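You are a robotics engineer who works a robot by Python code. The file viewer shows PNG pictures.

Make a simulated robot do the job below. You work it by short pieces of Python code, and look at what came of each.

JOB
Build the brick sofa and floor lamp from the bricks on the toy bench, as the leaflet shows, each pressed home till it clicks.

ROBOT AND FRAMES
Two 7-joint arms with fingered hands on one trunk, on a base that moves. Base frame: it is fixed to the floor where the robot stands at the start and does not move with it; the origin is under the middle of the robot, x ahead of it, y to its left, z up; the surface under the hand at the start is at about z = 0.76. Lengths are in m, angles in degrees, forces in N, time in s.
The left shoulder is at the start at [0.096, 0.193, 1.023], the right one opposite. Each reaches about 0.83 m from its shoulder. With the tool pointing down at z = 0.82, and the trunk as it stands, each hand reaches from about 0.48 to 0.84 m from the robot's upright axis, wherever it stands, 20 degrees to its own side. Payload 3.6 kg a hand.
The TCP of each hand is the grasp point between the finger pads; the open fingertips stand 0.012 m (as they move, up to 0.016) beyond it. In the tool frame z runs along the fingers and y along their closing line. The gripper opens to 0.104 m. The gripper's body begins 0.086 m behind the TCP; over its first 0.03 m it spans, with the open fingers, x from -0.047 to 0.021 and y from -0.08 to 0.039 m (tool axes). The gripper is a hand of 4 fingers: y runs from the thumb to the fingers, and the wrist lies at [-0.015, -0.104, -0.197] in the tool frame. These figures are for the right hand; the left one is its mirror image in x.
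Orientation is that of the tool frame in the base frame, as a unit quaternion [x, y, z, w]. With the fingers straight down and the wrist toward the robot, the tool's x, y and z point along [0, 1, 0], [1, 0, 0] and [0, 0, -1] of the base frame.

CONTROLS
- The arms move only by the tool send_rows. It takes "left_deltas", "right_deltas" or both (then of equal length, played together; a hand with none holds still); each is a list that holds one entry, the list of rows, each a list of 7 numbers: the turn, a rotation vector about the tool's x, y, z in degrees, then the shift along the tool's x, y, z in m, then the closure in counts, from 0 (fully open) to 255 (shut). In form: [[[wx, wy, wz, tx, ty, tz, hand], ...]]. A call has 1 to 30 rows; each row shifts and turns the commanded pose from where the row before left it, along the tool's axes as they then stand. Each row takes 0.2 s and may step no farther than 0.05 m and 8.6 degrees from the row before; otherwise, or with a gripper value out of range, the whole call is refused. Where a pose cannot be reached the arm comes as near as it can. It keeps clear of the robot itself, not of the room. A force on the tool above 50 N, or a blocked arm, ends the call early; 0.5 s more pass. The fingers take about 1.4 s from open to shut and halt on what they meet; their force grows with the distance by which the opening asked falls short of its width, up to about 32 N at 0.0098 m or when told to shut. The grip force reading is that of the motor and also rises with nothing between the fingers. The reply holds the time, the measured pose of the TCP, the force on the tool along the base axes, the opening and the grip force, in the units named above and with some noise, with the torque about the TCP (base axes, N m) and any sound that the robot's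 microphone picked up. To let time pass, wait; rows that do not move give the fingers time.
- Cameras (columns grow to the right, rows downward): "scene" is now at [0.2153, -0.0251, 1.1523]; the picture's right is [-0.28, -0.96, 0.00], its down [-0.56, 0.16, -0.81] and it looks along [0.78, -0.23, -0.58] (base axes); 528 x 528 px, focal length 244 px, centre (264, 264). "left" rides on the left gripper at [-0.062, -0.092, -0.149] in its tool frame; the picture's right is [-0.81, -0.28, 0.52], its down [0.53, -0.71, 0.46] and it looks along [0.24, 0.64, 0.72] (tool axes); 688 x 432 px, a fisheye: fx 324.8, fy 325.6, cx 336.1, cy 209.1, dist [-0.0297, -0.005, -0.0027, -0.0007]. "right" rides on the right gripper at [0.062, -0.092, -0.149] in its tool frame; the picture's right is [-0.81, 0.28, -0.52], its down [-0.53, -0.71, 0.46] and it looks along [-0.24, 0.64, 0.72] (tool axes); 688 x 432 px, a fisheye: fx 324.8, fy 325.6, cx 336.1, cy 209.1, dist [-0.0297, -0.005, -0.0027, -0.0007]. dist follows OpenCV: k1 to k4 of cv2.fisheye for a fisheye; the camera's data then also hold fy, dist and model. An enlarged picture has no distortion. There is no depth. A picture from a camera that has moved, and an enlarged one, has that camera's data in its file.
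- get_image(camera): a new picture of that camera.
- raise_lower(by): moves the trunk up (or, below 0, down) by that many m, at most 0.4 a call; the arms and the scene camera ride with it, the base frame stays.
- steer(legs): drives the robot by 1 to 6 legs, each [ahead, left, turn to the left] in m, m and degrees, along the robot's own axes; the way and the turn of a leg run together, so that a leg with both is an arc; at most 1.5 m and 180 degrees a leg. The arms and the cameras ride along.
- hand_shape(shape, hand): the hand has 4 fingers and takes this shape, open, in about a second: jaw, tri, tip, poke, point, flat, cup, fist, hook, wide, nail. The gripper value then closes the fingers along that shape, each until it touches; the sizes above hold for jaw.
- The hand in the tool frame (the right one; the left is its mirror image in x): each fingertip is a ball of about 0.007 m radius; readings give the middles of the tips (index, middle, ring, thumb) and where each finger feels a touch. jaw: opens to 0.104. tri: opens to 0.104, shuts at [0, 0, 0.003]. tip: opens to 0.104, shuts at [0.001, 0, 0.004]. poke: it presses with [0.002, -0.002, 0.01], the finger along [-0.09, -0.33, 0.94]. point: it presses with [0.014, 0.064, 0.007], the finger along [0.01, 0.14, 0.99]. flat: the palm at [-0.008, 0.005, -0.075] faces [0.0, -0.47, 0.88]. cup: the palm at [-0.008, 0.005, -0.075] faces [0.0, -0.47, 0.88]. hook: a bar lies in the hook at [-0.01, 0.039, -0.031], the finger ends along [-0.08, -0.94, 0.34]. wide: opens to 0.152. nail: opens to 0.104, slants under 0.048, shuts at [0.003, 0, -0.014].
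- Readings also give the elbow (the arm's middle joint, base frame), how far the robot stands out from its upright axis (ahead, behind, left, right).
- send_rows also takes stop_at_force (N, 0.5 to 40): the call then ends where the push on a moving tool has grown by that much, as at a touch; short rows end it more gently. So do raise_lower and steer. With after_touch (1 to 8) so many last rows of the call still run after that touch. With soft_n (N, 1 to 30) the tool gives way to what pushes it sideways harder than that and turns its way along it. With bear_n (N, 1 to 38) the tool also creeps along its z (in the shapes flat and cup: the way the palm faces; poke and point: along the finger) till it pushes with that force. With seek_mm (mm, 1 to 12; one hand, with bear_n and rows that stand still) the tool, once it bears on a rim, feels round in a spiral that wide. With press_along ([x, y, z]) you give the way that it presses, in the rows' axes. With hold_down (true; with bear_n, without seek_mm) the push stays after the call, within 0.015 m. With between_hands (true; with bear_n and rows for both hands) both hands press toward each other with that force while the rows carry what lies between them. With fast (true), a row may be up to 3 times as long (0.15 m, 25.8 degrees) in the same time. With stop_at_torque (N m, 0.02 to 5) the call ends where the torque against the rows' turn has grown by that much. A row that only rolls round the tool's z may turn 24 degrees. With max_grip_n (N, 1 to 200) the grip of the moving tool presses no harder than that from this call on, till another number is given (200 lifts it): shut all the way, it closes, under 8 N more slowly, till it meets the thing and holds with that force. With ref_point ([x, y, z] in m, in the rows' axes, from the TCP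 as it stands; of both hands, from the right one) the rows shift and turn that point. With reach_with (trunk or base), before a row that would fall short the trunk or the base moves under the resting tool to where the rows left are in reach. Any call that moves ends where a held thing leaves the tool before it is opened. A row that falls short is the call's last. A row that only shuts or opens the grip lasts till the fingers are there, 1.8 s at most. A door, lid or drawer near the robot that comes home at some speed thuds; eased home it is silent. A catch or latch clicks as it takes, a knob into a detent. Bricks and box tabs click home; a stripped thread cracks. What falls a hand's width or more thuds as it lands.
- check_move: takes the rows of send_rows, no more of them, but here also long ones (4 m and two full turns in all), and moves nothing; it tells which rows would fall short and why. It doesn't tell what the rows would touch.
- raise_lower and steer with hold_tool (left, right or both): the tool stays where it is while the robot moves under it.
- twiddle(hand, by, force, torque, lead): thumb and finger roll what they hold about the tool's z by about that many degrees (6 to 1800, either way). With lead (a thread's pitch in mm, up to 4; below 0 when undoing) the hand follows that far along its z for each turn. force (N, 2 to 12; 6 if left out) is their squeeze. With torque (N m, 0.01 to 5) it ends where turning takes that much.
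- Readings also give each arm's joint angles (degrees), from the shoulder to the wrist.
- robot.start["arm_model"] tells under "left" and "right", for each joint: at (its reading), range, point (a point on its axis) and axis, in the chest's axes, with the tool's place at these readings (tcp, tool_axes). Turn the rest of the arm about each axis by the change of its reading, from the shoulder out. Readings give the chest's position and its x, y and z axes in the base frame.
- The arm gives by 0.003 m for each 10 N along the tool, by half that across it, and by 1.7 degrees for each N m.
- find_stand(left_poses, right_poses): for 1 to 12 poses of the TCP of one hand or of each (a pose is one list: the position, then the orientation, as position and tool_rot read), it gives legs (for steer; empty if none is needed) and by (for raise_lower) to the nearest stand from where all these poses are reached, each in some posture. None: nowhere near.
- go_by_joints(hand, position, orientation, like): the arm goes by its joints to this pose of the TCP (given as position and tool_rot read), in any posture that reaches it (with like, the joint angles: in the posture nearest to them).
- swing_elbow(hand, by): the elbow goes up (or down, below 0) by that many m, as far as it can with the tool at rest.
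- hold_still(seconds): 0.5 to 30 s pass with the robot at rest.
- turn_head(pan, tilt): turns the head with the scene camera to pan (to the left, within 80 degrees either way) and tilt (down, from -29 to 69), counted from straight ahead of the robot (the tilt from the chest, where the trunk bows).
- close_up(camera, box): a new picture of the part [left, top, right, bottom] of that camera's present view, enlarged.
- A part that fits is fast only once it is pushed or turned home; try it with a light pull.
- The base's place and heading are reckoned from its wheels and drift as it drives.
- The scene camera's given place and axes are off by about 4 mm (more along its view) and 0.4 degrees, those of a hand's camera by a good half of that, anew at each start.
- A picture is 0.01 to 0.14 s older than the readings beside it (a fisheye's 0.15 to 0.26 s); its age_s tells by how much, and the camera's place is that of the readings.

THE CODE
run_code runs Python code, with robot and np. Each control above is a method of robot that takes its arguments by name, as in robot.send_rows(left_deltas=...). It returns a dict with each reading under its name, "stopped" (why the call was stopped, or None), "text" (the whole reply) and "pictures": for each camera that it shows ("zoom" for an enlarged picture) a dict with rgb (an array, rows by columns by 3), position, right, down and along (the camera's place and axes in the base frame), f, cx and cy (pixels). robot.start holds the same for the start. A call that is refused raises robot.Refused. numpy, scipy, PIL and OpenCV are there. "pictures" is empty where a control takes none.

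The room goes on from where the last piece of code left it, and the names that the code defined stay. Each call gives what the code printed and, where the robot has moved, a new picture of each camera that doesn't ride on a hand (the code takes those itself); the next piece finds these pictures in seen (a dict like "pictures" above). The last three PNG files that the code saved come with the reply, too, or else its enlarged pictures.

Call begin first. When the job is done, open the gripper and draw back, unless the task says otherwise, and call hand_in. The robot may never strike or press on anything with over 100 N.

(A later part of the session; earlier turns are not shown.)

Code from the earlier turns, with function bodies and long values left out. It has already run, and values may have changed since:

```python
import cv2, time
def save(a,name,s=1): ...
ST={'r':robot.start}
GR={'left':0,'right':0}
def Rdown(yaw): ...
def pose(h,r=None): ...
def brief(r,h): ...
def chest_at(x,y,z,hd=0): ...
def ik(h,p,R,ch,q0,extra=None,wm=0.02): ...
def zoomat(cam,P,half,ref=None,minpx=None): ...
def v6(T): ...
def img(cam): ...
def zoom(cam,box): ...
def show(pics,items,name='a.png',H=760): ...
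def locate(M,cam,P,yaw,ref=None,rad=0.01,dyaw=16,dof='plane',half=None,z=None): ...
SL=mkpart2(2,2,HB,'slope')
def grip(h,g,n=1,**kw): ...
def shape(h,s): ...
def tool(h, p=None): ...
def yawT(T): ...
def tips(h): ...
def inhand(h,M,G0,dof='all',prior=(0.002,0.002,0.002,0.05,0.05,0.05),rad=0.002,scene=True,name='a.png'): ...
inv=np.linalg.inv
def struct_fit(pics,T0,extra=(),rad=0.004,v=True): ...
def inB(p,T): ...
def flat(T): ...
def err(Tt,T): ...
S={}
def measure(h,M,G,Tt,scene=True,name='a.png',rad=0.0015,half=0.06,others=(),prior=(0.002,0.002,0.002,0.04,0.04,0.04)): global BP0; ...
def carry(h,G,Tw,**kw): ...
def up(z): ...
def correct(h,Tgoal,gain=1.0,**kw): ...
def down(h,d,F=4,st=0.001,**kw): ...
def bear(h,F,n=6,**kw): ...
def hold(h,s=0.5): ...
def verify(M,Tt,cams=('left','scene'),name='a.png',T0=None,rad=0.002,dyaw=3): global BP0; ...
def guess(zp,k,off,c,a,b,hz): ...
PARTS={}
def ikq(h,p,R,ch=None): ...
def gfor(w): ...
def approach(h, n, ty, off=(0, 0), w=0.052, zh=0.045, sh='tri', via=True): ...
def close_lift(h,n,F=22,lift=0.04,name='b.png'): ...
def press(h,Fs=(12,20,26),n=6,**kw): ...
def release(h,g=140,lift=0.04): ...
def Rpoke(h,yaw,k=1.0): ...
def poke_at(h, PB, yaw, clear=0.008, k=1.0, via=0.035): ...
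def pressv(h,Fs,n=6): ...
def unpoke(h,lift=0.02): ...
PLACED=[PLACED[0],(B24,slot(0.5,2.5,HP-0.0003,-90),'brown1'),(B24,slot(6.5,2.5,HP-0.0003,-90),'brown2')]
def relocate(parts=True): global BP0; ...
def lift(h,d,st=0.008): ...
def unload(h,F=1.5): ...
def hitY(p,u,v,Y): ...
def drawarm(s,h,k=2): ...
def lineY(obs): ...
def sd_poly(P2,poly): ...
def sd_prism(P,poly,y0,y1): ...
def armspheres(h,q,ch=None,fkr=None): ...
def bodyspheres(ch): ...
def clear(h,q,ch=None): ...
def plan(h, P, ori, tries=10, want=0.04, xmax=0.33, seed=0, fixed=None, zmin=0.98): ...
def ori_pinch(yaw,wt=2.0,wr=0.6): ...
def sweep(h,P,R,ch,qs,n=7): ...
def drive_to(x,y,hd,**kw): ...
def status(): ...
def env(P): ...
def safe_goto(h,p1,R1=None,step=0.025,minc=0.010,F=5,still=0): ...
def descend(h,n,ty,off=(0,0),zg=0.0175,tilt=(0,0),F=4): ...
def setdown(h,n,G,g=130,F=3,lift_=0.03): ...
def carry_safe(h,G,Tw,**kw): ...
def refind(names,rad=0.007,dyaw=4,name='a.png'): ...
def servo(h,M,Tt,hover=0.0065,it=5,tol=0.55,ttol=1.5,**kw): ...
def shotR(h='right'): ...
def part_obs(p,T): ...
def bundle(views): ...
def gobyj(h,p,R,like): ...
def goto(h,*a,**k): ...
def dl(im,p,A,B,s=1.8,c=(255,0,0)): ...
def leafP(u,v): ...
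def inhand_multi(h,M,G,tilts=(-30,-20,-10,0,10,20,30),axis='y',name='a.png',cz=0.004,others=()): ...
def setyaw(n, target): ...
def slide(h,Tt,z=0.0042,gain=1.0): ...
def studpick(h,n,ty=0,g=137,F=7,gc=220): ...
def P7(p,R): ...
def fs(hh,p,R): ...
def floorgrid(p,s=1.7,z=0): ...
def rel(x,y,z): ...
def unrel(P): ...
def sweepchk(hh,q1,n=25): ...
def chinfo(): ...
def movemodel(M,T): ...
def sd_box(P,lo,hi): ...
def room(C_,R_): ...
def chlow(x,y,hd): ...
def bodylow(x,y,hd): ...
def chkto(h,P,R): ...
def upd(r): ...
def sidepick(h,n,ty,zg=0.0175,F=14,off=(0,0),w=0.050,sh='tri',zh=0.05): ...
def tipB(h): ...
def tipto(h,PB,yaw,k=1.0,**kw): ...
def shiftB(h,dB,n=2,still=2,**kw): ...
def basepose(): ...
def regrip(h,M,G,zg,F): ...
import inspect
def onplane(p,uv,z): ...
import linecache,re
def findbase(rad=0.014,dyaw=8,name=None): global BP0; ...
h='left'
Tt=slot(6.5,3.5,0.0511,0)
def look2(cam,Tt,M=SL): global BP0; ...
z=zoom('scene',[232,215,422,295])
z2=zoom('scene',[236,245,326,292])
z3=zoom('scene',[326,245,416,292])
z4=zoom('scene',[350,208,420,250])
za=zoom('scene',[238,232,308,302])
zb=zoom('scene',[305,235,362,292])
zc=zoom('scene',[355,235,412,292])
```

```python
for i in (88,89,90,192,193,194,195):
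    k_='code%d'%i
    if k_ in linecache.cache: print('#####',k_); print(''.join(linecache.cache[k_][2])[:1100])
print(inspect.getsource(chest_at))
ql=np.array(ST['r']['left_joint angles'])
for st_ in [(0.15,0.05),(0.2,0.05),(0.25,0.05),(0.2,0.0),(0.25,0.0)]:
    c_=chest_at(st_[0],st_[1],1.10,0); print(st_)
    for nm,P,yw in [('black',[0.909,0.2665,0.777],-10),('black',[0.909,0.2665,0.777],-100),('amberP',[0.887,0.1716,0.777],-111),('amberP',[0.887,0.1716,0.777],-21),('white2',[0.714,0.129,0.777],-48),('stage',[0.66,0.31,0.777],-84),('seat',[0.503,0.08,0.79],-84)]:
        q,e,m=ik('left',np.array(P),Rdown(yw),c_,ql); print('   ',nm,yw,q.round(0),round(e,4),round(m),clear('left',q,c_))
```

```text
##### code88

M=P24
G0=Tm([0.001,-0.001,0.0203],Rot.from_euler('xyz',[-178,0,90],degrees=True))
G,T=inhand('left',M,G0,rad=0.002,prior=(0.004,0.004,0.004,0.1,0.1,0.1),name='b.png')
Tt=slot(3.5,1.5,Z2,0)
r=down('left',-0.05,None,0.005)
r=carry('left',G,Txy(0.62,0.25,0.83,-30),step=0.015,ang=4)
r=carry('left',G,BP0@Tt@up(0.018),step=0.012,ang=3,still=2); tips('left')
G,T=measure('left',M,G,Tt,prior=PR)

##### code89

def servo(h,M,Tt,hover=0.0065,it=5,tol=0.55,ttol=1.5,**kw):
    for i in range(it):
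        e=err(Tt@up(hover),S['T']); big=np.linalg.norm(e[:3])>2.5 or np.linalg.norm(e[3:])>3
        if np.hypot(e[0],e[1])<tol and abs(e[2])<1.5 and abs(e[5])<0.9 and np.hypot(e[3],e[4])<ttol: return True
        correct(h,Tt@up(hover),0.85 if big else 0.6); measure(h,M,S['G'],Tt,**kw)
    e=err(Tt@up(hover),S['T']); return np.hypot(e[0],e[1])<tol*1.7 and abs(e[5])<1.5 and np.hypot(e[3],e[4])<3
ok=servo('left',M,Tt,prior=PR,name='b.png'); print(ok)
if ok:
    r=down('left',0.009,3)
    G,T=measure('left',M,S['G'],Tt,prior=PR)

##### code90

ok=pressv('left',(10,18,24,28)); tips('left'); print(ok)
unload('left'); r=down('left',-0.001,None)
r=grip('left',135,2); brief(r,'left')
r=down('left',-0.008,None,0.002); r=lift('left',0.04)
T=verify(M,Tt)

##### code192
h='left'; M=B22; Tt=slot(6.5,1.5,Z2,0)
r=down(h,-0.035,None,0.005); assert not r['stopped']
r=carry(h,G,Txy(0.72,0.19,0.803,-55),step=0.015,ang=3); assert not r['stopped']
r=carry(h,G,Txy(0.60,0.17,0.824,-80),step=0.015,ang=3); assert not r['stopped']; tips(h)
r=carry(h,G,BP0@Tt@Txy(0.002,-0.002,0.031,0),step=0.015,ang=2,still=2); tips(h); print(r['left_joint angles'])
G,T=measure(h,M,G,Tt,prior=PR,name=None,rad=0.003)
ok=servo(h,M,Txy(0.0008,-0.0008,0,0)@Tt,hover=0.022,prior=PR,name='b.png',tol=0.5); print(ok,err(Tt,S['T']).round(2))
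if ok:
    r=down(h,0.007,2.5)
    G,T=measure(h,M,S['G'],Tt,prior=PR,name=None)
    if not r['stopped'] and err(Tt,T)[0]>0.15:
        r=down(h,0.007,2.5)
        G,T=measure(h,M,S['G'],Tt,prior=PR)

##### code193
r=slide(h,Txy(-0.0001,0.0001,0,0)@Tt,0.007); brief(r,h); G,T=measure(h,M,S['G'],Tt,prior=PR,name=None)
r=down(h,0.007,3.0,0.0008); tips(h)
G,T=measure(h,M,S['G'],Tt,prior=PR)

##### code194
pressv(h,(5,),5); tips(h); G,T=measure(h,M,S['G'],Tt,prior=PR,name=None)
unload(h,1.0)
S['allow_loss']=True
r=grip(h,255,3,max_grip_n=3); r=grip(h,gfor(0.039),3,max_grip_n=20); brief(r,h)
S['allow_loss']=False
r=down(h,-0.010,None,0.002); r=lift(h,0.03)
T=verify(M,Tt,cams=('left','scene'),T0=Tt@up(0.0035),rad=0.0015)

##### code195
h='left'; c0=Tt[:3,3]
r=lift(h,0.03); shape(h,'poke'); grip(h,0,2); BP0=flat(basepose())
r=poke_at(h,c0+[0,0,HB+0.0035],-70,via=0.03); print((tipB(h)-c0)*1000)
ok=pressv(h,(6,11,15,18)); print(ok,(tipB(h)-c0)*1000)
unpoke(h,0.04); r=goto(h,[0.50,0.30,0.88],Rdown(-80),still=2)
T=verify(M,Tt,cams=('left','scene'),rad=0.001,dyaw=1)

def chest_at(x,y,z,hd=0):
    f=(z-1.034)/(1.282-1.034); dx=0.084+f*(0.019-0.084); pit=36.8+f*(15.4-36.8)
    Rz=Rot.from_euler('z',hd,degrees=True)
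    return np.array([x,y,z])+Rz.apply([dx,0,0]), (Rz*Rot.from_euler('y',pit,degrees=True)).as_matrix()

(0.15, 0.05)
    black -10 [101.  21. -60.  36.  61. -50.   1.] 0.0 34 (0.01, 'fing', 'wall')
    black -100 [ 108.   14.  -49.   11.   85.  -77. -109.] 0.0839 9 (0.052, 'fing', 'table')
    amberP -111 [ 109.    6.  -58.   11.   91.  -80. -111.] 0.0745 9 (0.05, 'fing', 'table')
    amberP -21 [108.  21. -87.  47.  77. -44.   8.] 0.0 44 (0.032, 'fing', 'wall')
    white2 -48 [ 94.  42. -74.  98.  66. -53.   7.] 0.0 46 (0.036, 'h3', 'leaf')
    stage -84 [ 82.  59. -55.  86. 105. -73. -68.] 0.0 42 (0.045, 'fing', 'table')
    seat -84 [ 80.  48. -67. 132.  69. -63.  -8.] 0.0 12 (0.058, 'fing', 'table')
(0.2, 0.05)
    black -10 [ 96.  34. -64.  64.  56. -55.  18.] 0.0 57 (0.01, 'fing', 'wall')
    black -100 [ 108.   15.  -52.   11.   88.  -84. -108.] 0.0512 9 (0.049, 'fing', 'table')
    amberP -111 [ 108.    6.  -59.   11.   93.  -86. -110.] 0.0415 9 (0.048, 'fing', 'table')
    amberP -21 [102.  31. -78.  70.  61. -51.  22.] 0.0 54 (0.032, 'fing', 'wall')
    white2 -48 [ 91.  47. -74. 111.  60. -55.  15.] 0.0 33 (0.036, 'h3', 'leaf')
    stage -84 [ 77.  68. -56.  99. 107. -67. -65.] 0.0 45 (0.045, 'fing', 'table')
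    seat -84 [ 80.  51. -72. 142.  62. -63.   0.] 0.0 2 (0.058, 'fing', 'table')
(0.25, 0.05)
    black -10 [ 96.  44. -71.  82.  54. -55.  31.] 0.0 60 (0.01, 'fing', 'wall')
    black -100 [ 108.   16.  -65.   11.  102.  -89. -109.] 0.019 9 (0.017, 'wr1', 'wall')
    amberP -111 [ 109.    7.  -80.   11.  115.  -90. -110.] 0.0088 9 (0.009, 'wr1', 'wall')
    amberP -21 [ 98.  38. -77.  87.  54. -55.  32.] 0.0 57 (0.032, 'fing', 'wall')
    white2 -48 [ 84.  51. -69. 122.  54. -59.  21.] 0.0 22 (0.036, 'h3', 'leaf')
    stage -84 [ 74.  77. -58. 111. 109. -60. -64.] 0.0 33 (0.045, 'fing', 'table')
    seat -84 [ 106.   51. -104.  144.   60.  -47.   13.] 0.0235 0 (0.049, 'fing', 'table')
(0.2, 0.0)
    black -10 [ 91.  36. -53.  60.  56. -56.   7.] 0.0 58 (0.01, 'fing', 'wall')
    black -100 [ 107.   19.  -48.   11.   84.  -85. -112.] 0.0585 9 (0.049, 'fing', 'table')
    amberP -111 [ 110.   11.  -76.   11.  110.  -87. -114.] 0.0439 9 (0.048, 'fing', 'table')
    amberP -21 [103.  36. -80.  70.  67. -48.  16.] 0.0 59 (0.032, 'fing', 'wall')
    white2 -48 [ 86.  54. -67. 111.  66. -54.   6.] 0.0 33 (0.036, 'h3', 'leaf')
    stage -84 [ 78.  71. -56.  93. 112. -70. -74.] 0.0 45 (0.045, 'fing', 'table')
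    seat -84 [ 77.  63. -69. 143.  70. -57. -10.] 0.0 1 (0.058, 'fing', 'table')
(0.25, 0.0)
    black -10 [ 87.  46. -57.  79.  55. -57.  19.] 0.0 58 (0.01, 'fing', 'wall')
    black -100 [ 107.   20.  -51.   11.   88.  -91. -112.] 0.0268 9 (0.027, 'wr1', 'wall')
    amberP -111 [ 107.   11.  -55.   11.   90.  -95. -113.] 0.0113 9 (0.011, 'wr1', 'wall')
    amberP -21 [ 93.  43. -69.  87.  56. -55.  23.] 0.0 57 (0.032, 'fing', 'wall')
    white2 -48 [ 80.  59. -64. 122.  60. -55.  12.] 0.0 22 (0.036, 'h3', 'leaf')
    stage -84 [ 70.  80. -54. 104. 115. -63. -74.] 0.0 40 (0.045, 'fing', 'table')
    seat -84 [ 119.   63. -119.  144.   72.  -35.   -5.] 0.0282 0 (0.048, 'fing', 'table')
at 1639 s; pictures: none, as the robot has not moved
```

```python
ok=safe_goto('right',[0.35,-0.33,0.93],Rdown(30),step=0.05); assert ok
shape('left','tip'); grip('left',160,2)
ok=safe_goto('left',[0.55,0.30,0.89],Rdown(-21),step=0.05); assert ok
status()
r=drive_to(0.175,0.05,0); status()
findbase(rad=0.012,dyaw=3)
refind(['black','amberP','white2'],rad=0.01)
```

```text
t=1645.3 right p=[ 0.3499 -0.329   0.9293] yaw=29.7 z=[-0.002 -0.006 -1.   ] F=[ 0.1 -0.  -0.4] T=[-0.01  0.02  0.  ] w=0.047 gf=0.1 stop=None
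   worst (0.177, 'fing', 'table') q [112.0, 119.3, -73.0, 130.6, 111.0, -56.6, -20.9]
t=1652.5 left p=[0.5506 0.2994 0.8904] yaw=-20.9 z=[-0.001 -0.004 -1.   ] F=[-0.5  0.2  0.8] T=[ 0.01 -0.02  0.01] w=0.0384 gf=0.1 stop=None
   worst (0.157, 'fing', 'table') q [93.3, 67.6, -52.5, 115.4, 69.5, -68.4, 23.5]
   left [0.5506 0.2994 0.8904] [93.3, 67.6, -52.5, 115.4, 69.5, -68.4, 23.5] (0.158, 'fing', 'table')
   right [ 0.3504 -0.3292  0.9293] [112.0, 119.2, -73.0, 130.5, 110.9, -56.7, -20.8] (0.197, 'fing', 'table')
   body [0.4463 0.4578 0.6272 0.3144] [0.0874 0.0517 1.0922]
base [ 0.1711  0.0553 -0.1   ] None [0.581, 0.282, 0.546, 0.553]
   left [0.7088 0.299  0.8903] [93.3, 67.6, -52.5, 115.3, 69.6, -68.4, 23.5] (0.157, 'fing', 'table')
   right [ 0.5084 -0.3298  0.9299] [112.0, 119.2, -73.0, 130.5, 110.9, -56.7, -20.8] (0.139, 'fing', 'leaf')
   body [0.3087 0.3252 0.4688 0.1819] [0.2456 0.0515 1.0924]
   struct[scene] studs 51/52 med 0.07 xyz=[0.4942 0.1603 0.7594] rpy=[ -0.1  -0.  -84. ]
   base moved xyz=[-0.0001  0.      0.    ] rpy=[ 0.   0.  -0.1]  now xyz=[0.4942 0.1603 0.7597] rpy=[  0.   0. -84.]
black   fit inl/edges/studs [(111, 222, 1)]
   xyz=[0.9062 0.2646 0.7597] rpy=[   0.     0.  -100.5] 21.4
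amberP   fit inl/edges/studs [(183, 279, 8)]
   xyz=[0.8841 0.1702 0.7597] rpy=[   0.    0. -111.] 24.0
white2   fit inl/edges/studs [(201, 222, 4)]
   xyz=[0.712  0.1282 0.7597] rpy=[   0.     0.  -138.5] 22.7
at 1654 s; pictures: scene, a.png
```

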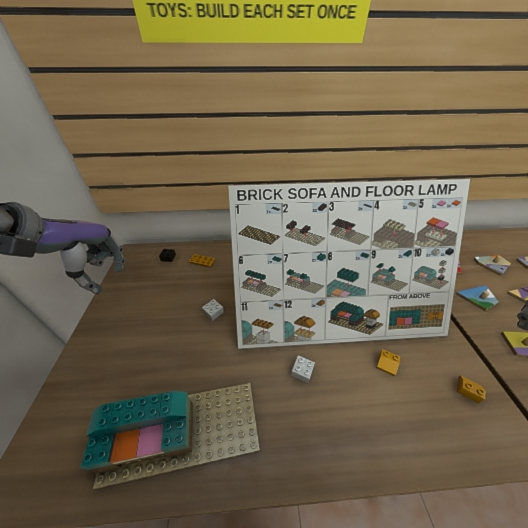

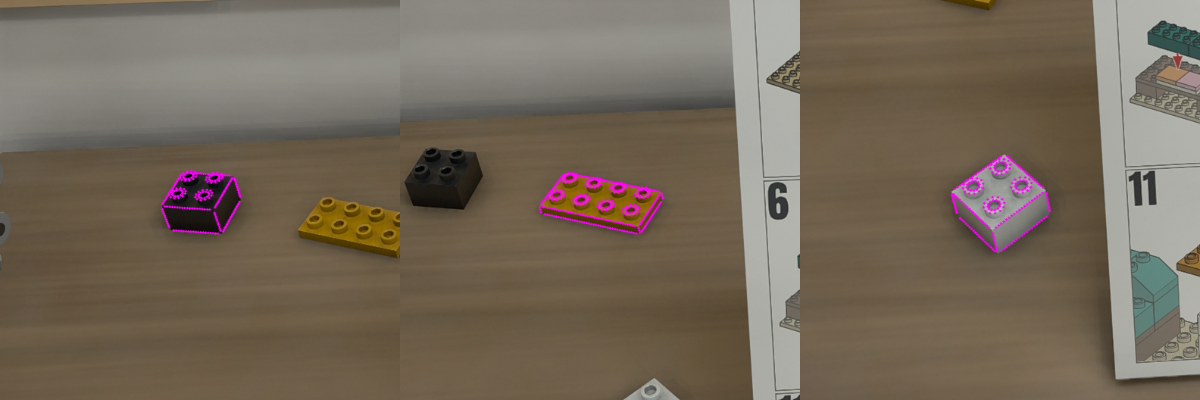

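```python
h='left'; M,T=PARTS['amberP']
shape(h,'tri'); grip(h,gfor(0.05),2)
ok=safe_goto(h,[0.80,0.22,0.84],Rdown(-21),step=0.03); assert ok
ok=safe_goto(h,[T[0,3],T[1,3],0.81],Rdown(yawT(T)+90),step=0.02,still=2); assert ok
T,z_=approach(h,'amberP',90,w=0.05,zh=0.04,sh='tri',via=False); status()
save(img('left')['rgb'],'b.png',1.3); show([z_],[(M,T)],'a.png',H=600)
```

```text
t=1664.4 left p=[0.8002 0.2195 0.8403] yaw=-20.7 z=[-0.001 -0.004 -1.   ] F=[-0.6  0.1 -0.2] T=[0.03 0.   0.  ] w=0.0502 gf=0.0 stop=None
   worst (0.104, 'cam', 'leaf') q [95.8, 44.3, -57.9, 95.0, 57.0, -68.5, 23.7]
t=1671.2 left p=[0.8846 0.17   0.8112] yaw=-20.9 z=[ 0.004 -0.004 -1.   ] F=[-0.  -0.1 -0.4] T=[ 0.01  0.   -0.03] w=0.0502 gf=0.1 stop=None
   worst (0.033, 'fing', 'wall') q [100.9, 25.9, -61.1, 65.8, 55.8, -61.0, 13.6]
t=1672.1 left p=[0.8855 0.1698 0.799 ] yaw=-21.2 z=[-0.003  0.003 -1.   ] F=[-0.4 -0.2  0.1] T=[ 0.02  0.03 -0.03] w=0.0502 gf=0.0 stop=None
  fit inl/edges/studs [(196, 279, 6)]
   xyz=[0.8859 0.1702 0.7597] rpy=[   0.     0.  -110.9] 20.1
   left [0.8855 0.1698 0.799 ] [99.3, 24.9, -61.8, 63.7, 55.2, -59.2, 12.8] (0.035, 'fing', 'wall')
   right [ 0.5083 -0.3298  0.9302] [112.0, 118.9, -75.3, 130.6, 109.5, -55.4, -20.9] (0.139, 'fing', 'leaf')
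   body [0.3169 0.3344 0.4718 0.185 ] [0.2441 0.0514 1.1021]
at 1672 s; pictures: scene, b.png, a.png
```

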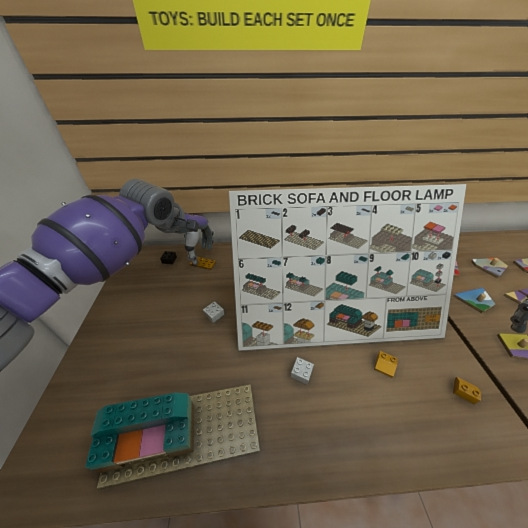

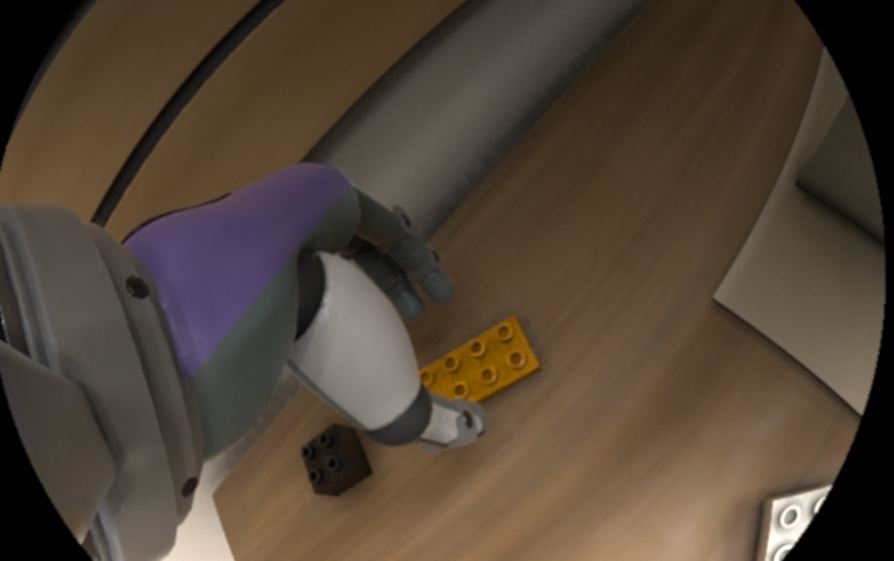

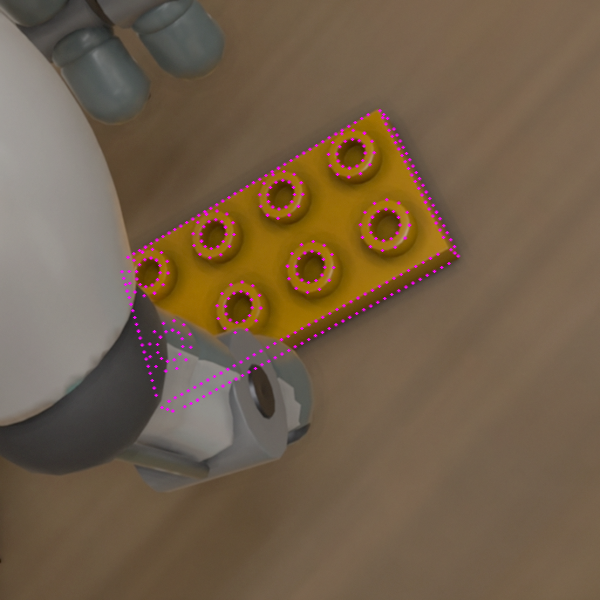

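```python
r=descend(h,'amberP',90,zg=0.017); assert not r['stopped']
r=down(h,0.008,2.5); r=down(h,-0.0008,None)
r=grip(h,255,4,max_grip_n=5); brief(r,h); tips(h)
G,T=inhand(h,M,inv(tool(h))@T,dof='plane',prior=None,name=None)
p,R=pose(h); zd=p[2]
S['allow_loss']=True
r=goto(h,[p[0]-0.02,p[1]+0.008,zd],R,step=0.004,still=2,stop_at_force=5); tips(h)
G,T=inhand(h,M,G,rad=0.003)
```

```text
t=1673.9 left p=[0.8851 0.1706 0.7783] yaw=-21.1 z=[ 0.    -0.003 -1.   ] F=[-0.2  0.4  1.2] T=[0.01 0.03 0.01] w=0.0502 gf=0.1 stop=None
t=1676.0 left p=[0.8874 0.1704 0.7712] yaw=-21.3 z=[-0.001 -0.001 -1.   ] F=[0.5 0.  0. ] T=[ 0.   -0.01  0.  ] w=0.0508 gf=0.0 stop=stopped in row 8 (left hand): the force on the tool changed by as much as was asked; the commanded pose now lies on the row's line, as far along as the tool got
   > stopped in row 8 (left hand): the force on the tool changed by as much as was asked; the commanded pose now lies on the row's line, as far along as the tool got
t=1676.3 left p=[0.8842 0.1706 0.7718] yaw=-21.3 z=[-0.001 -0.001 -1.   ] F=[-0.1 -1.2  0.2] T=[-0.01 -0.04  0.01] w=0.051 gf=0.1 stop=None
t=1677.8 left p=[0.8856 0.1706 0.7725] yaw=-21.3 z=[-0.001 -0.001 -1.   ] F=[-0.7  0.6  1.9] T=[0.03 0.04 0.01] w=0.0251 gf=5.7 stop=None
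   tips [[-8.6, 17.4, 4.2], [8.8, 19.3, 3.7], [24.3, -6.7, -57.9], [-0.3, -22.2, 2.7]] touch [[-0.0084, 0.0139, 0.0063], [0.0086, 0.0141, 0.006], None, [-0.0003, -0.0169, 0.0071]]
  fit inl/edges/studs [(146, 279, 5)]
   world xyz=[0.8841 0.17   0.7602] rpy=[   0.    -0.1 -111. ] in hand xyz=[-0.0001 -0.0013  0.0128] rpy=[-180.    -0.1  179.7]
t=1679.6 left p=[0.8663 0.1775 0.7761] yaw=-21.3 z=[ 0.    -0.003 -1.   ] F=[ 1.3 -0.   2.8] T=[0.02 0.01 0.  ] w=0.0217 gf=4.7 stop=None
   tips [[-9.3, 15.2, 4.1], [8.6, 15.5, 3.2], [24.7, -4.4, -64.3], [0.0, -17.4, 2.4]] touch [[-0.009, 0.0111, 0.0055], [0.0081, 0.0144, 0.01], None, [0.0015, -0.0162, 0.0092]]
  fit inl/edges/studs [(161, 279, 5)]
   world xyz=[0.8647 0.1767 0.7589] rpy=[  -0.1    0.7 -113.5] in hand xyz=[ 0.001  -0.0006  0.0172] rpy=[ 179.9   -0.9 -177.7]
at 1680 s; pictures: scene, a.png
```

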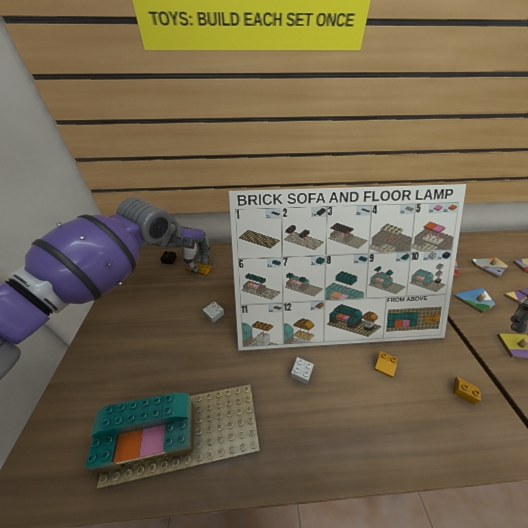

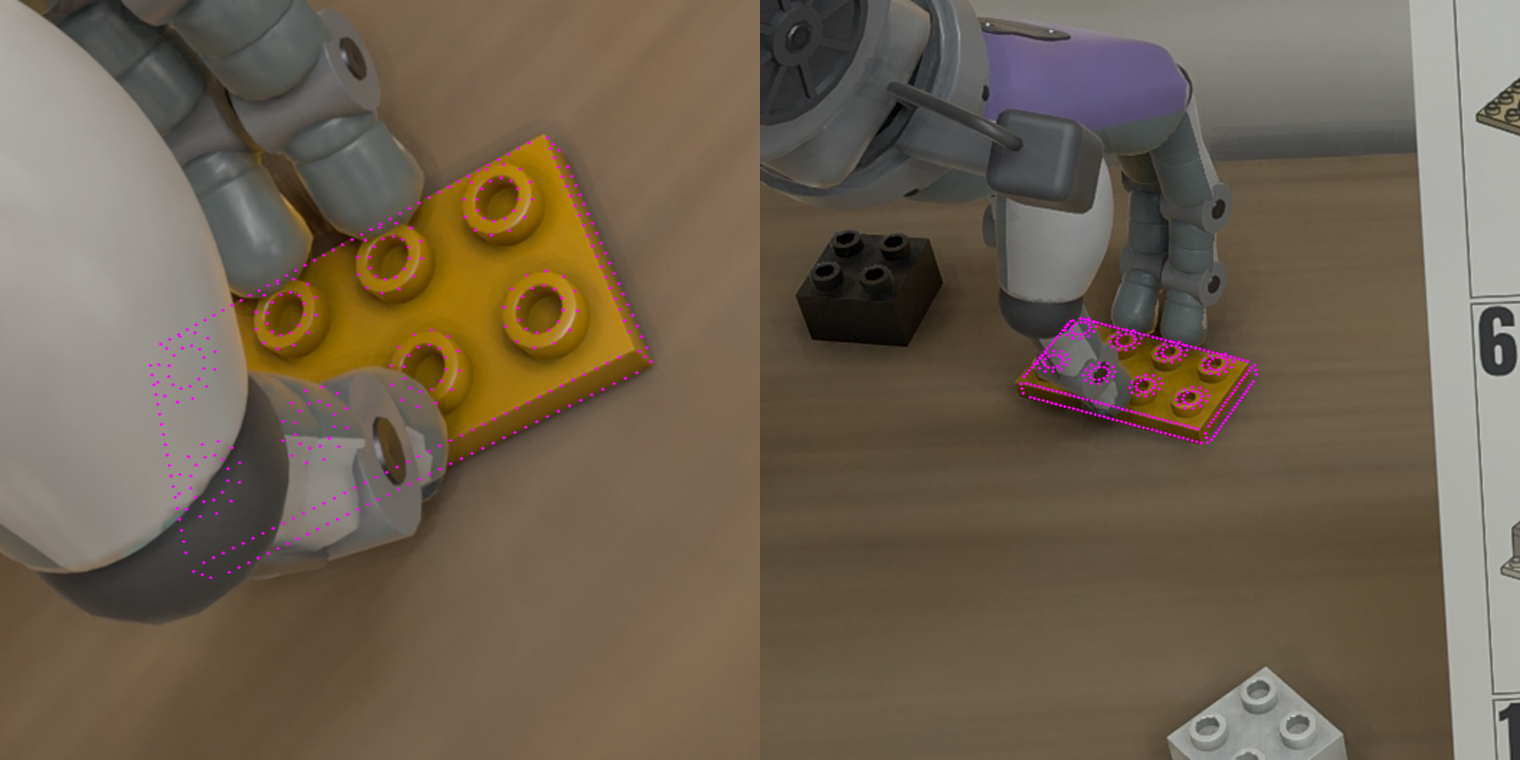

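```python
for x,y,yw in [(0.82,0.205,-17),(0.77,0.24,-10),(0.72,0.275,-3),(0.675,0.305,6)]:
    p,R=pose(h)
    r=goto(h,[x,y,p[2]],Rdown(yw),step=0.006,ang=2,still=2,stop_at_force=5); tips(h)
    G,T=inhand(h,M,G,rad=0.003,name=None)
    if r['stopped'] or abs(G[0,3])>0.006 or abs(G[1,3])>0.006: break
G,T=inhand(h,M,G,rad=0.002)
```

```text
t=1682.3 left p=[0.8197 0.2043 0.775 ] yaw=-17.0 z=[ 0.    -0.003 -1.   ] F=[ 0.7 -1.   3.9] T=[-0.03 -0.06  0.01] w=0.0217 gf=5.1 stop=None
   tips [[-9.3, 15.2, 4.1], [7.7, 16.7, 2.7], [24.7, -4.4, -64.3], [0.0, -17.4, 2.4]] touch [[-0.0089, 0.01, 0.0055], [0.0086, 0.0145, 0.0097], None, [0.0033, -0.017, 0.0098]]
  fit inl/edges/studs [(162, 279, 5)]
   world xyz=[0.8194 0.2052 0.7586] rpy=[   0.3    0.7 -109.5] in hand xyz=[ 0.001  -0.0004  0.0173] rpy=[-179.8   -0.9 -177.5]
t=1685.3 left p=[0.7694 0.24   0.7759] yaw=-9.8 z=[ 0.003  0.    -1.   ] F=[ 1.6 -0.3  5.9] T=[ 0.04 -0.04 -0.01] w=0.0217 gf=4.6 stop=None
   tips [[-9.3, 15.2, 4.1], [7.7, 16.7, 2.7], [24.7, -4.4, -64.3], [0.0, -17.4, 2.4]] touch [[-0.0091, 0.0106, 0.0057], [0.0091, 0.0147, 0.0107], None, [0.0029, -0.0175, 0.009]]
  fit inl/edges/studs [(159, 279, 5)]
   world xyz=[0.7701 0.2403 0.7577] rpy=[   0.3    0.8 -102.6] in hand xyz=[ 0.001  -0.0003  0.0172] rpy=[-179.8   -0.8 -177.4]
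t=1688.3 left p=[0.7204 0.2751 0.7754] yaw=-3.4 z=[ 0.004  0.002 -1.   ] F=[ 0.3 -0.5  2.9] T=[ 0.02  0.04 -0.01] w=0.0217 gf=4.5 stop=None
   tips [[-9.3, 15.2, 4.1], [8.0, 16.5, 3.1], [24.7, -4.4, -64.3], [0.0, -17.4, 2.4]] touch [[-0.0089, 0.0096, 0.0061], [0.0083, 0.0144, 0.0103], None, [0.0035, -0.0173, 0.0089]]
  fit inl/edges/studs [(161, 279, 5)]
   world xyz=[0.7199 0.2747 0.7587] rpy=[  0.2   0.7 -96.1] in hand xyz=[ 0.0009 -0.0005  0.0172] rpy=[-179.9   -0.7 -177.4]
t=1691.1 left p=[0.6757 0.3045 0.7755] yaw=6.3 z=[-0.003  0.002 -1.   ] F=[1.  0.  3.8] T=[ 0.01 -0.03 -0.02] w=0.0217 gf=4.6 stop=None
   tips [[-9.3, 15.2, 4.1], [8.0, 16.5, 3.1], [24.7, -4.4, -64.3], [0.0, -17.4, 2.4]] touch [[-0.0095, 0.0103, 0.0059], [0.0078, 0.0144, 0.0097], None, [0.0024, -0.0175, 0.0105]]
  fit inl/edges/studs [(160, 279, 5)]
   world xyz=[0.674  0.3044 0.7587] rpy=[  0.3   0.7 -86.6] in hand xyz=[ 0.0007 -0.0007  0.0171] rpy=[-179.4   -0.7 -177.2]
  fit inl/edges/studs [(164, 279, 5)]
   world xyz=[0.6741 0.3045 0.7586] rpy=[  0.3   0.7 -86.6] in hand xyz=[ 0.0008 -0.0005  0.0172] rpy=[-179.4   -0.7 -177.2]
at 1691 s; pictures: scene, a.png
```

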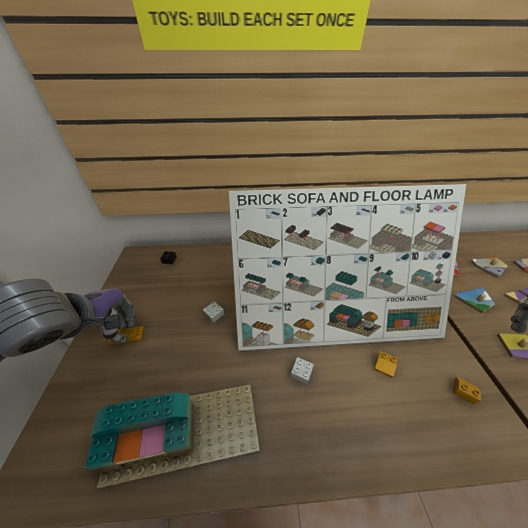

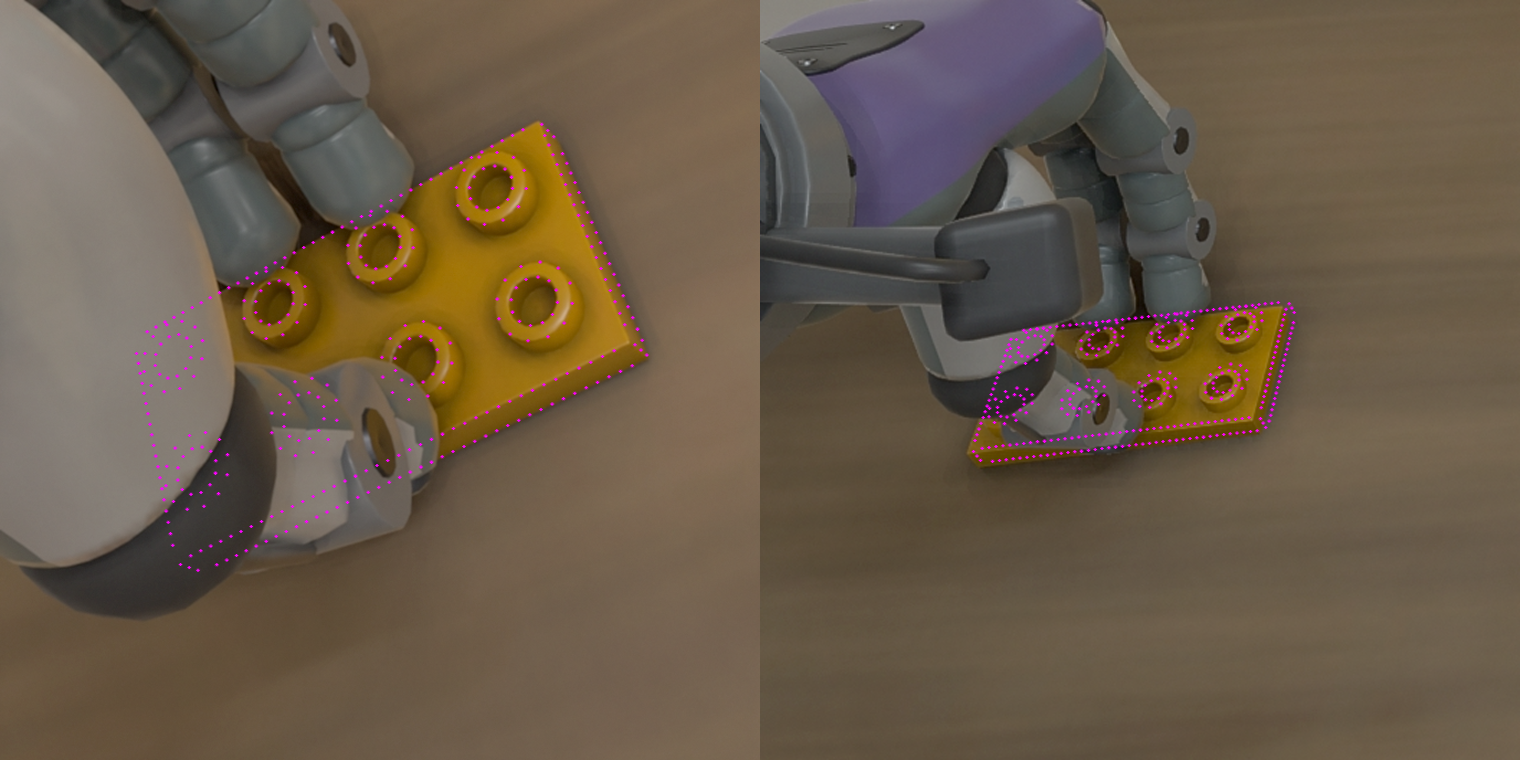

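```python
unload(h,1.0); r=grip(h,gfor(0.046),3,max_grip_n=20); S['allow_loss']=False
r=down(h,-0.01,None,0.003); lift(h,0.035); hold(h)
p=img(h); T,z_=locate(M,h,T[:3,3],yawT(T),p,rad=0.004,dyaw=4); PARTS['amberP']=(M,T)
M,T=PARTS['black']
ok=safe_goto(h,[0.86,0.27,0.815],Rdown(yawT(T)+90),step=0.04); assert ok
ok=safe_goto(h,[T[0,3]-0.004,T[1,3],0.81],Rdown(yawT(T)+90),step=0.015,minc=0.004,F=3,still=2); print(ok); status()
p=img(h); save(p['rgb'],'b.png',1.3)
T,z_=locate(M,h,T[:3,3],yawT(T),p,rad=0.005,dyaw=4); PARTS['black']=(M,T)
show([z_,zoomat('scene',T[:3,3]+[0,0,0.04],0.13)],[(M,T)],'a.png')
```

```text
t=1692.3 left p=[0.6739 0.306  0.7759] yaw=6.3 z=[-0.007 -0.001 -1.   ] F=[-0.4  1.   0.9] T=[-0.04  0.01 -0.02] w=0.0216 gf=4.8 stop=None
t=1694.8 left p=[0.675  0.3061 0.7855] yaw=6.2 z=[-0.007 -0.001 -1.   ] F=[ 0.4  0.6 -0.5] T=[0.   0.01 0.02] w=0.0452 gf=0.0 stop=None
t=1696.1 left p=[0.6738 0.3059 0.8213] yaw=6.3 z=[-0.006  0.001 -1.   ] F=[-0.1  0.2  0.3] T=[0. 0. 0.] w=0.0453 gf=0.0 stop=None
t=1696.6 left p=[0.6737 0.3057 0.8208] yaw=6.3 z=[-0.008  0.002 -1.   ] F=[ 1.1 -0.2 -0.9] T=[ 0.01 -0.06  0.02] w=0.0453 gf=0.1 stop=None
  fit inl/edges/studs [(214, 279, 7)]
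   xyz=[0.672  0.3053 0.7597] rpy=[  0.    0.  -87.1] 20.9
t=1706.6 left p=[0.8611 0.2689 0.8137] yaw=-10.6 z=[-0.003  0.002 -1.   ] F=[ 0.   0.  -0.5] T=[-0.05 -0.01 -0.03] w=0.0453 gf=0.0 stop=None
   worst (0.058, 'fing', 'wall') q [94.0, 37.7, -54.5, 75.4, 51.8, -64.3, 19.6]
t=1709.7 left p=[0.9029 0.2628 0.8105] yaw=-10.6 z=[-0.    -0.007 -1.   ] F=[-0.1  0.2 -0.7] T=[ 0.01 -0.   -0.03] w=0.0453 gf=0.1 stop=None
   worst (0.016, 'fing', 'wall') q [98.3, 29.4, -54.3, 58.8, 53.1, -60.4, 11.5]
True
   left [0.9029 0.2628 0.8105] [98.3, 29.4, -54.3, 58.8, 53.1, -60.4, 11.5] (0.016, 'fing', 'wall')
   right [ 0.5082 -0.3297  0.9303] [112.0, 118.9, -75.3, 130.6, 109.5, -55.4, -20.9] (0.139, 'fing', 'leaf')
   body [0.3169 0.3344 0.4718 0.185 ] [0.244  0.0514 1.1021]
  fit inl/edges/studs [(151, 222, 4)]
   xyz=[0.9061 0.2648 0.7597] rpy=[   0.     0.  -100.5] 22.1
at 1710 s; pictures: scene, b.png, a.png
```

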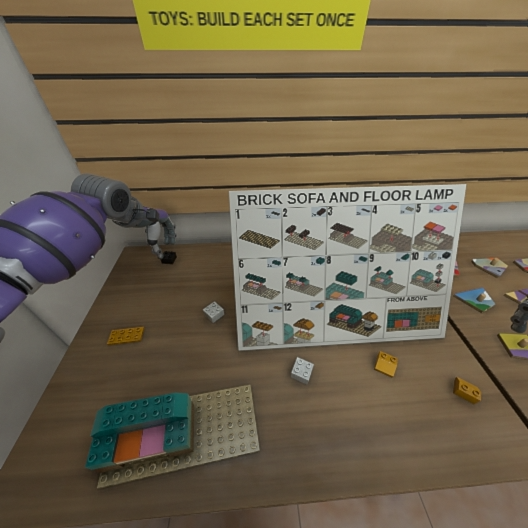

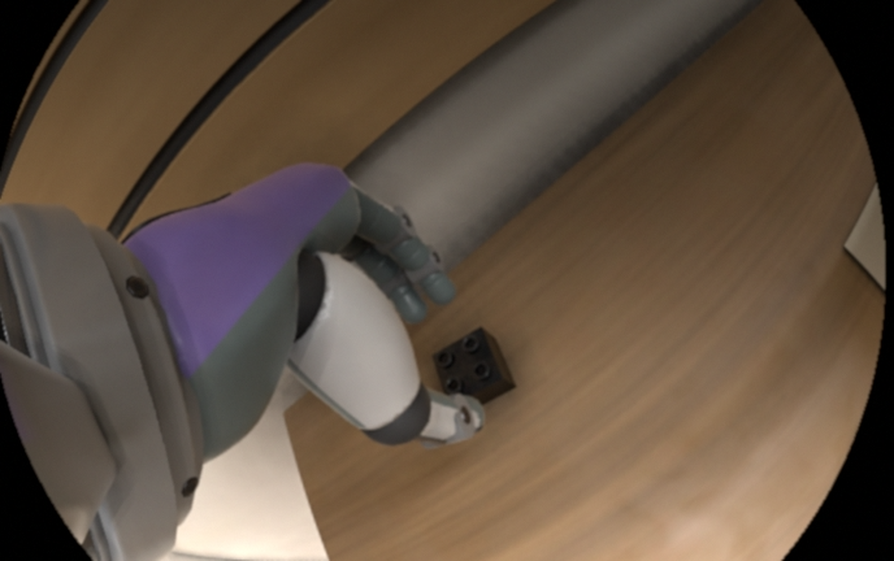

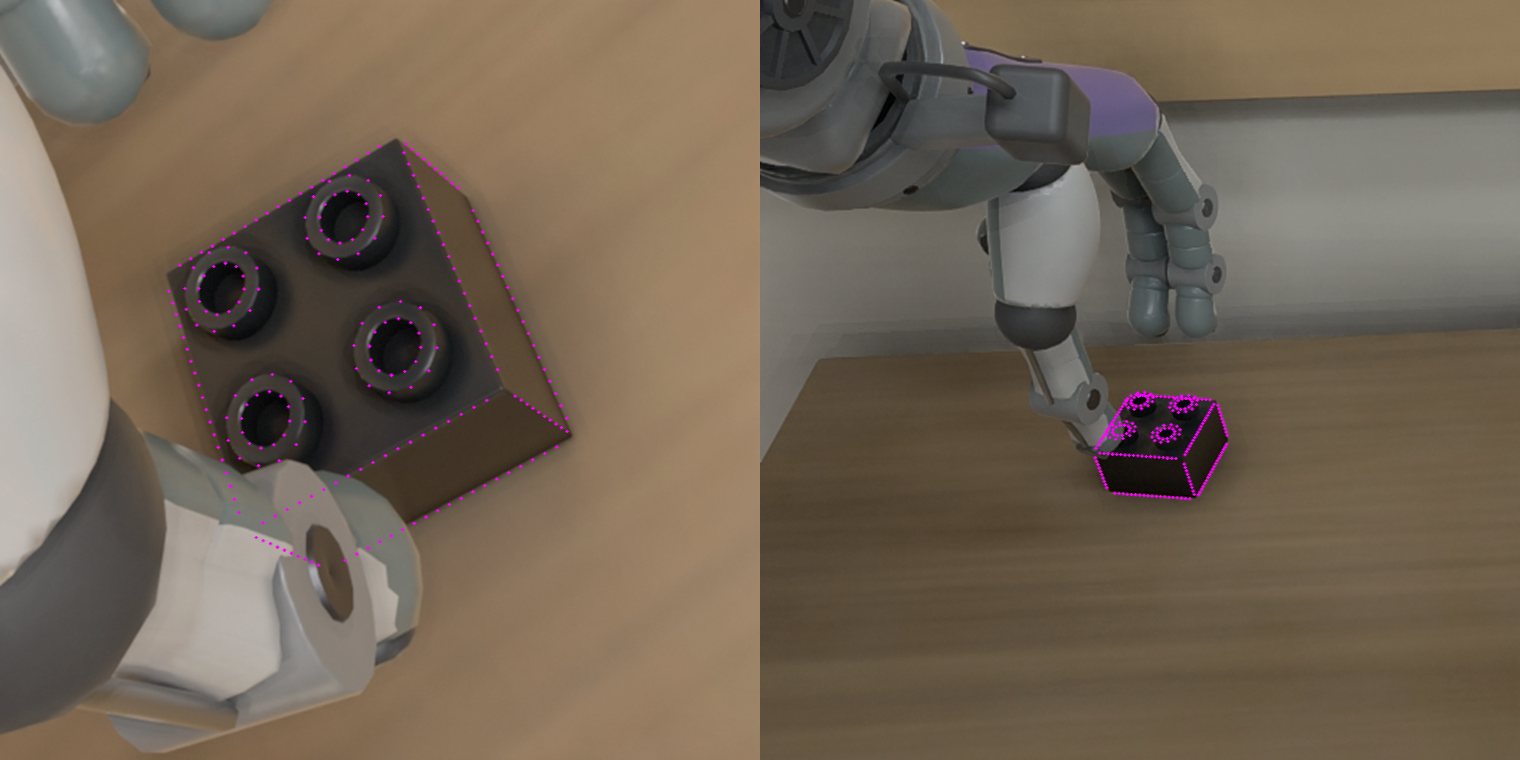

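```python
def sidepick2(h,n,ty,zg=0.0175,F=14,off=(0,0),w=0.050,sh='tri',zh=0.05):
    T,z_=approach(h,n,ty,off=off,w=w,zh=zh,sh=sh,via=False); M=PARTS[n][0]
    r=descend(h,n,ty,off=off,zg=zg+0.002); assert not r['stopped']
    hold(h); G,T=inhand(h,M,inv(tool(h))@T,dof='z',prior=None,name=None)
    Tl=inv(G); d=np.array([off[0],off[1],zg])-Tl[:3,3]; dv=G[:3,:3]@d; print('   trim',(dv*1000).round(1))
    r=upd(robot.send_rows(**{h+'_deltas':[[[0,0,0,*map(float,dv/2),GR[h]]]*2+[[0,0,0,0,0,0,GR[h]]]*2]},stop_at_force=4))
    G,T=inhand(h,M,inv(tool(h))@T,dof='z',prior=None,name=None)
    r=grip(h,255,3,max_grip_n=F); brief(r,h); tips(h)
    r=down(h,-0.006,None,0.002); G,T=inhand(h,M,G,rad=0.003,name=None); r=hold(h,3); tips(h)
    G,T=inhand(h,M,G,rad=0.001); S['G']=G; return G,T
G,T=sidepick2(h,'black',90,zg=0.0172,F=16,w=0.047)
```

```text
t=1710.6 left p=[0.9057 0.2668 0.8101] yaw=-10.7 z=[-0.001  0.006 -1.   ] F=[-0.1  0.4 -0.4] T=[ 0.02 -0.02 -0.02] w=0.0468 gf=0.1 stop=None
  fit inl/edges/studs [(156, 222, 3)]
   xyz=[0.9074 0.2639 0.7597] rpy=[   0.     0.  -100.5] 22.2
t=1712.6 left p=[0.9075 0.2653 0.7772] yaw=-10.2 z=[-0.002  0.001 -1.   ] F=[0.7 0.1 0. ] T=[0.01 0.   0.03] w=0.0468 gf=0.0 stop=None
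t=1713.1 left p=[0.9075 0.2651 0.7773] yaw=-10.3 z=[-0.002  0.001 -1.   ] F=[-0.1 -0.   0.7] T=[0.02 0.03 0.  ] w=0.0468 gf=0.1 stop=None
  fit inl/edges/studs [(160, 222, 2)]
   world xyz=[0.9083 0.2648 0.7593] rpy=[   0.    -0.1 -100.6] in hand xyz=[0.0001 0.0001 0.0188] rpy=[-179.9    0.1 -179.8]
   trim [0.2 0.1 1.6]
  fit inl/edges/studs [(164, 222, 2)]
   world xyz=[0.9075 0.2655 0.7595] rpy=[   0.    -0.2 -100.7] in hand xyz=[-0.0001  0.      0.0179] rpy=[-179.9    0.2 -179.7]
t=1715.8 left p=[0.9083 0.2658 0.7776] yaw=-10.3 z=[-0.002  0.001 -1.   ] F=[ 0.3  0.3 -0.6] T=[-0.   -0.02  0.  ] w=0.0243 gf=16.2 stop=None
   tips [[-8.6, 17.5, 3.2], [8.9, 17.7, 3.9], [24.9, -7.5, -60.9], [-0.6, -22.3, 2.3]] touch [[-0.0095, 0.0144, 0.0037], [0.0077, 0.0129, 0.0034], None, [0.0002, -0.0173, 0.003]]
t=1716.7 left p=[0.9085 0.2654 0.7809] yaw=-10.3 z=[ 0.  0. -1.] F=[ 0.7  0.8 -0.5] T=[-0.02  0.01  0.01] w=0.0241 gf=16.1 stop=None
  fit inl/edges/studs [(135, 222, 2)]
   world xyz=[0.907  0.2654 0.7636] rpy=[ -0.3  -0.4 -99.8] in hand xyz=[ 0.0001 -0.0003  0.0183] rpy=[179.9   0.3 179.3]
t=1719.7 left p=[0.9083 0.2655 0.7807] yaw=-10.3 z=[-0.002  0.001 -1.   ] F=[-0.4  0.1 -0.6] T=[0.   0.01 0.02] w=0.0241 gf=15.9 stop=None
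   tips [[-8.6, 17.5, 3.2], [8.9, 17.7, 3.9], [25.8, -5.1, -66.4], [-0.6, -22.3, 2.3]] touch [[-0.009, 0.0143, 0.0044], [0.0078, 0.0133, 0.0044], None, [-0.0004, -0.0181, 0.0034]]
  fit inl/edges/studs [(140, 222, 2)]
   world xyz=[0.907  0.2654 0.7633] rpy=[ -0.3  -0.4 -99.8] in hand xyz=[ 0.0002 -0.0002  0.0185] rpy=[179.9   0.3 179.4]
at 1720 s; pictures: scene, a.png
```

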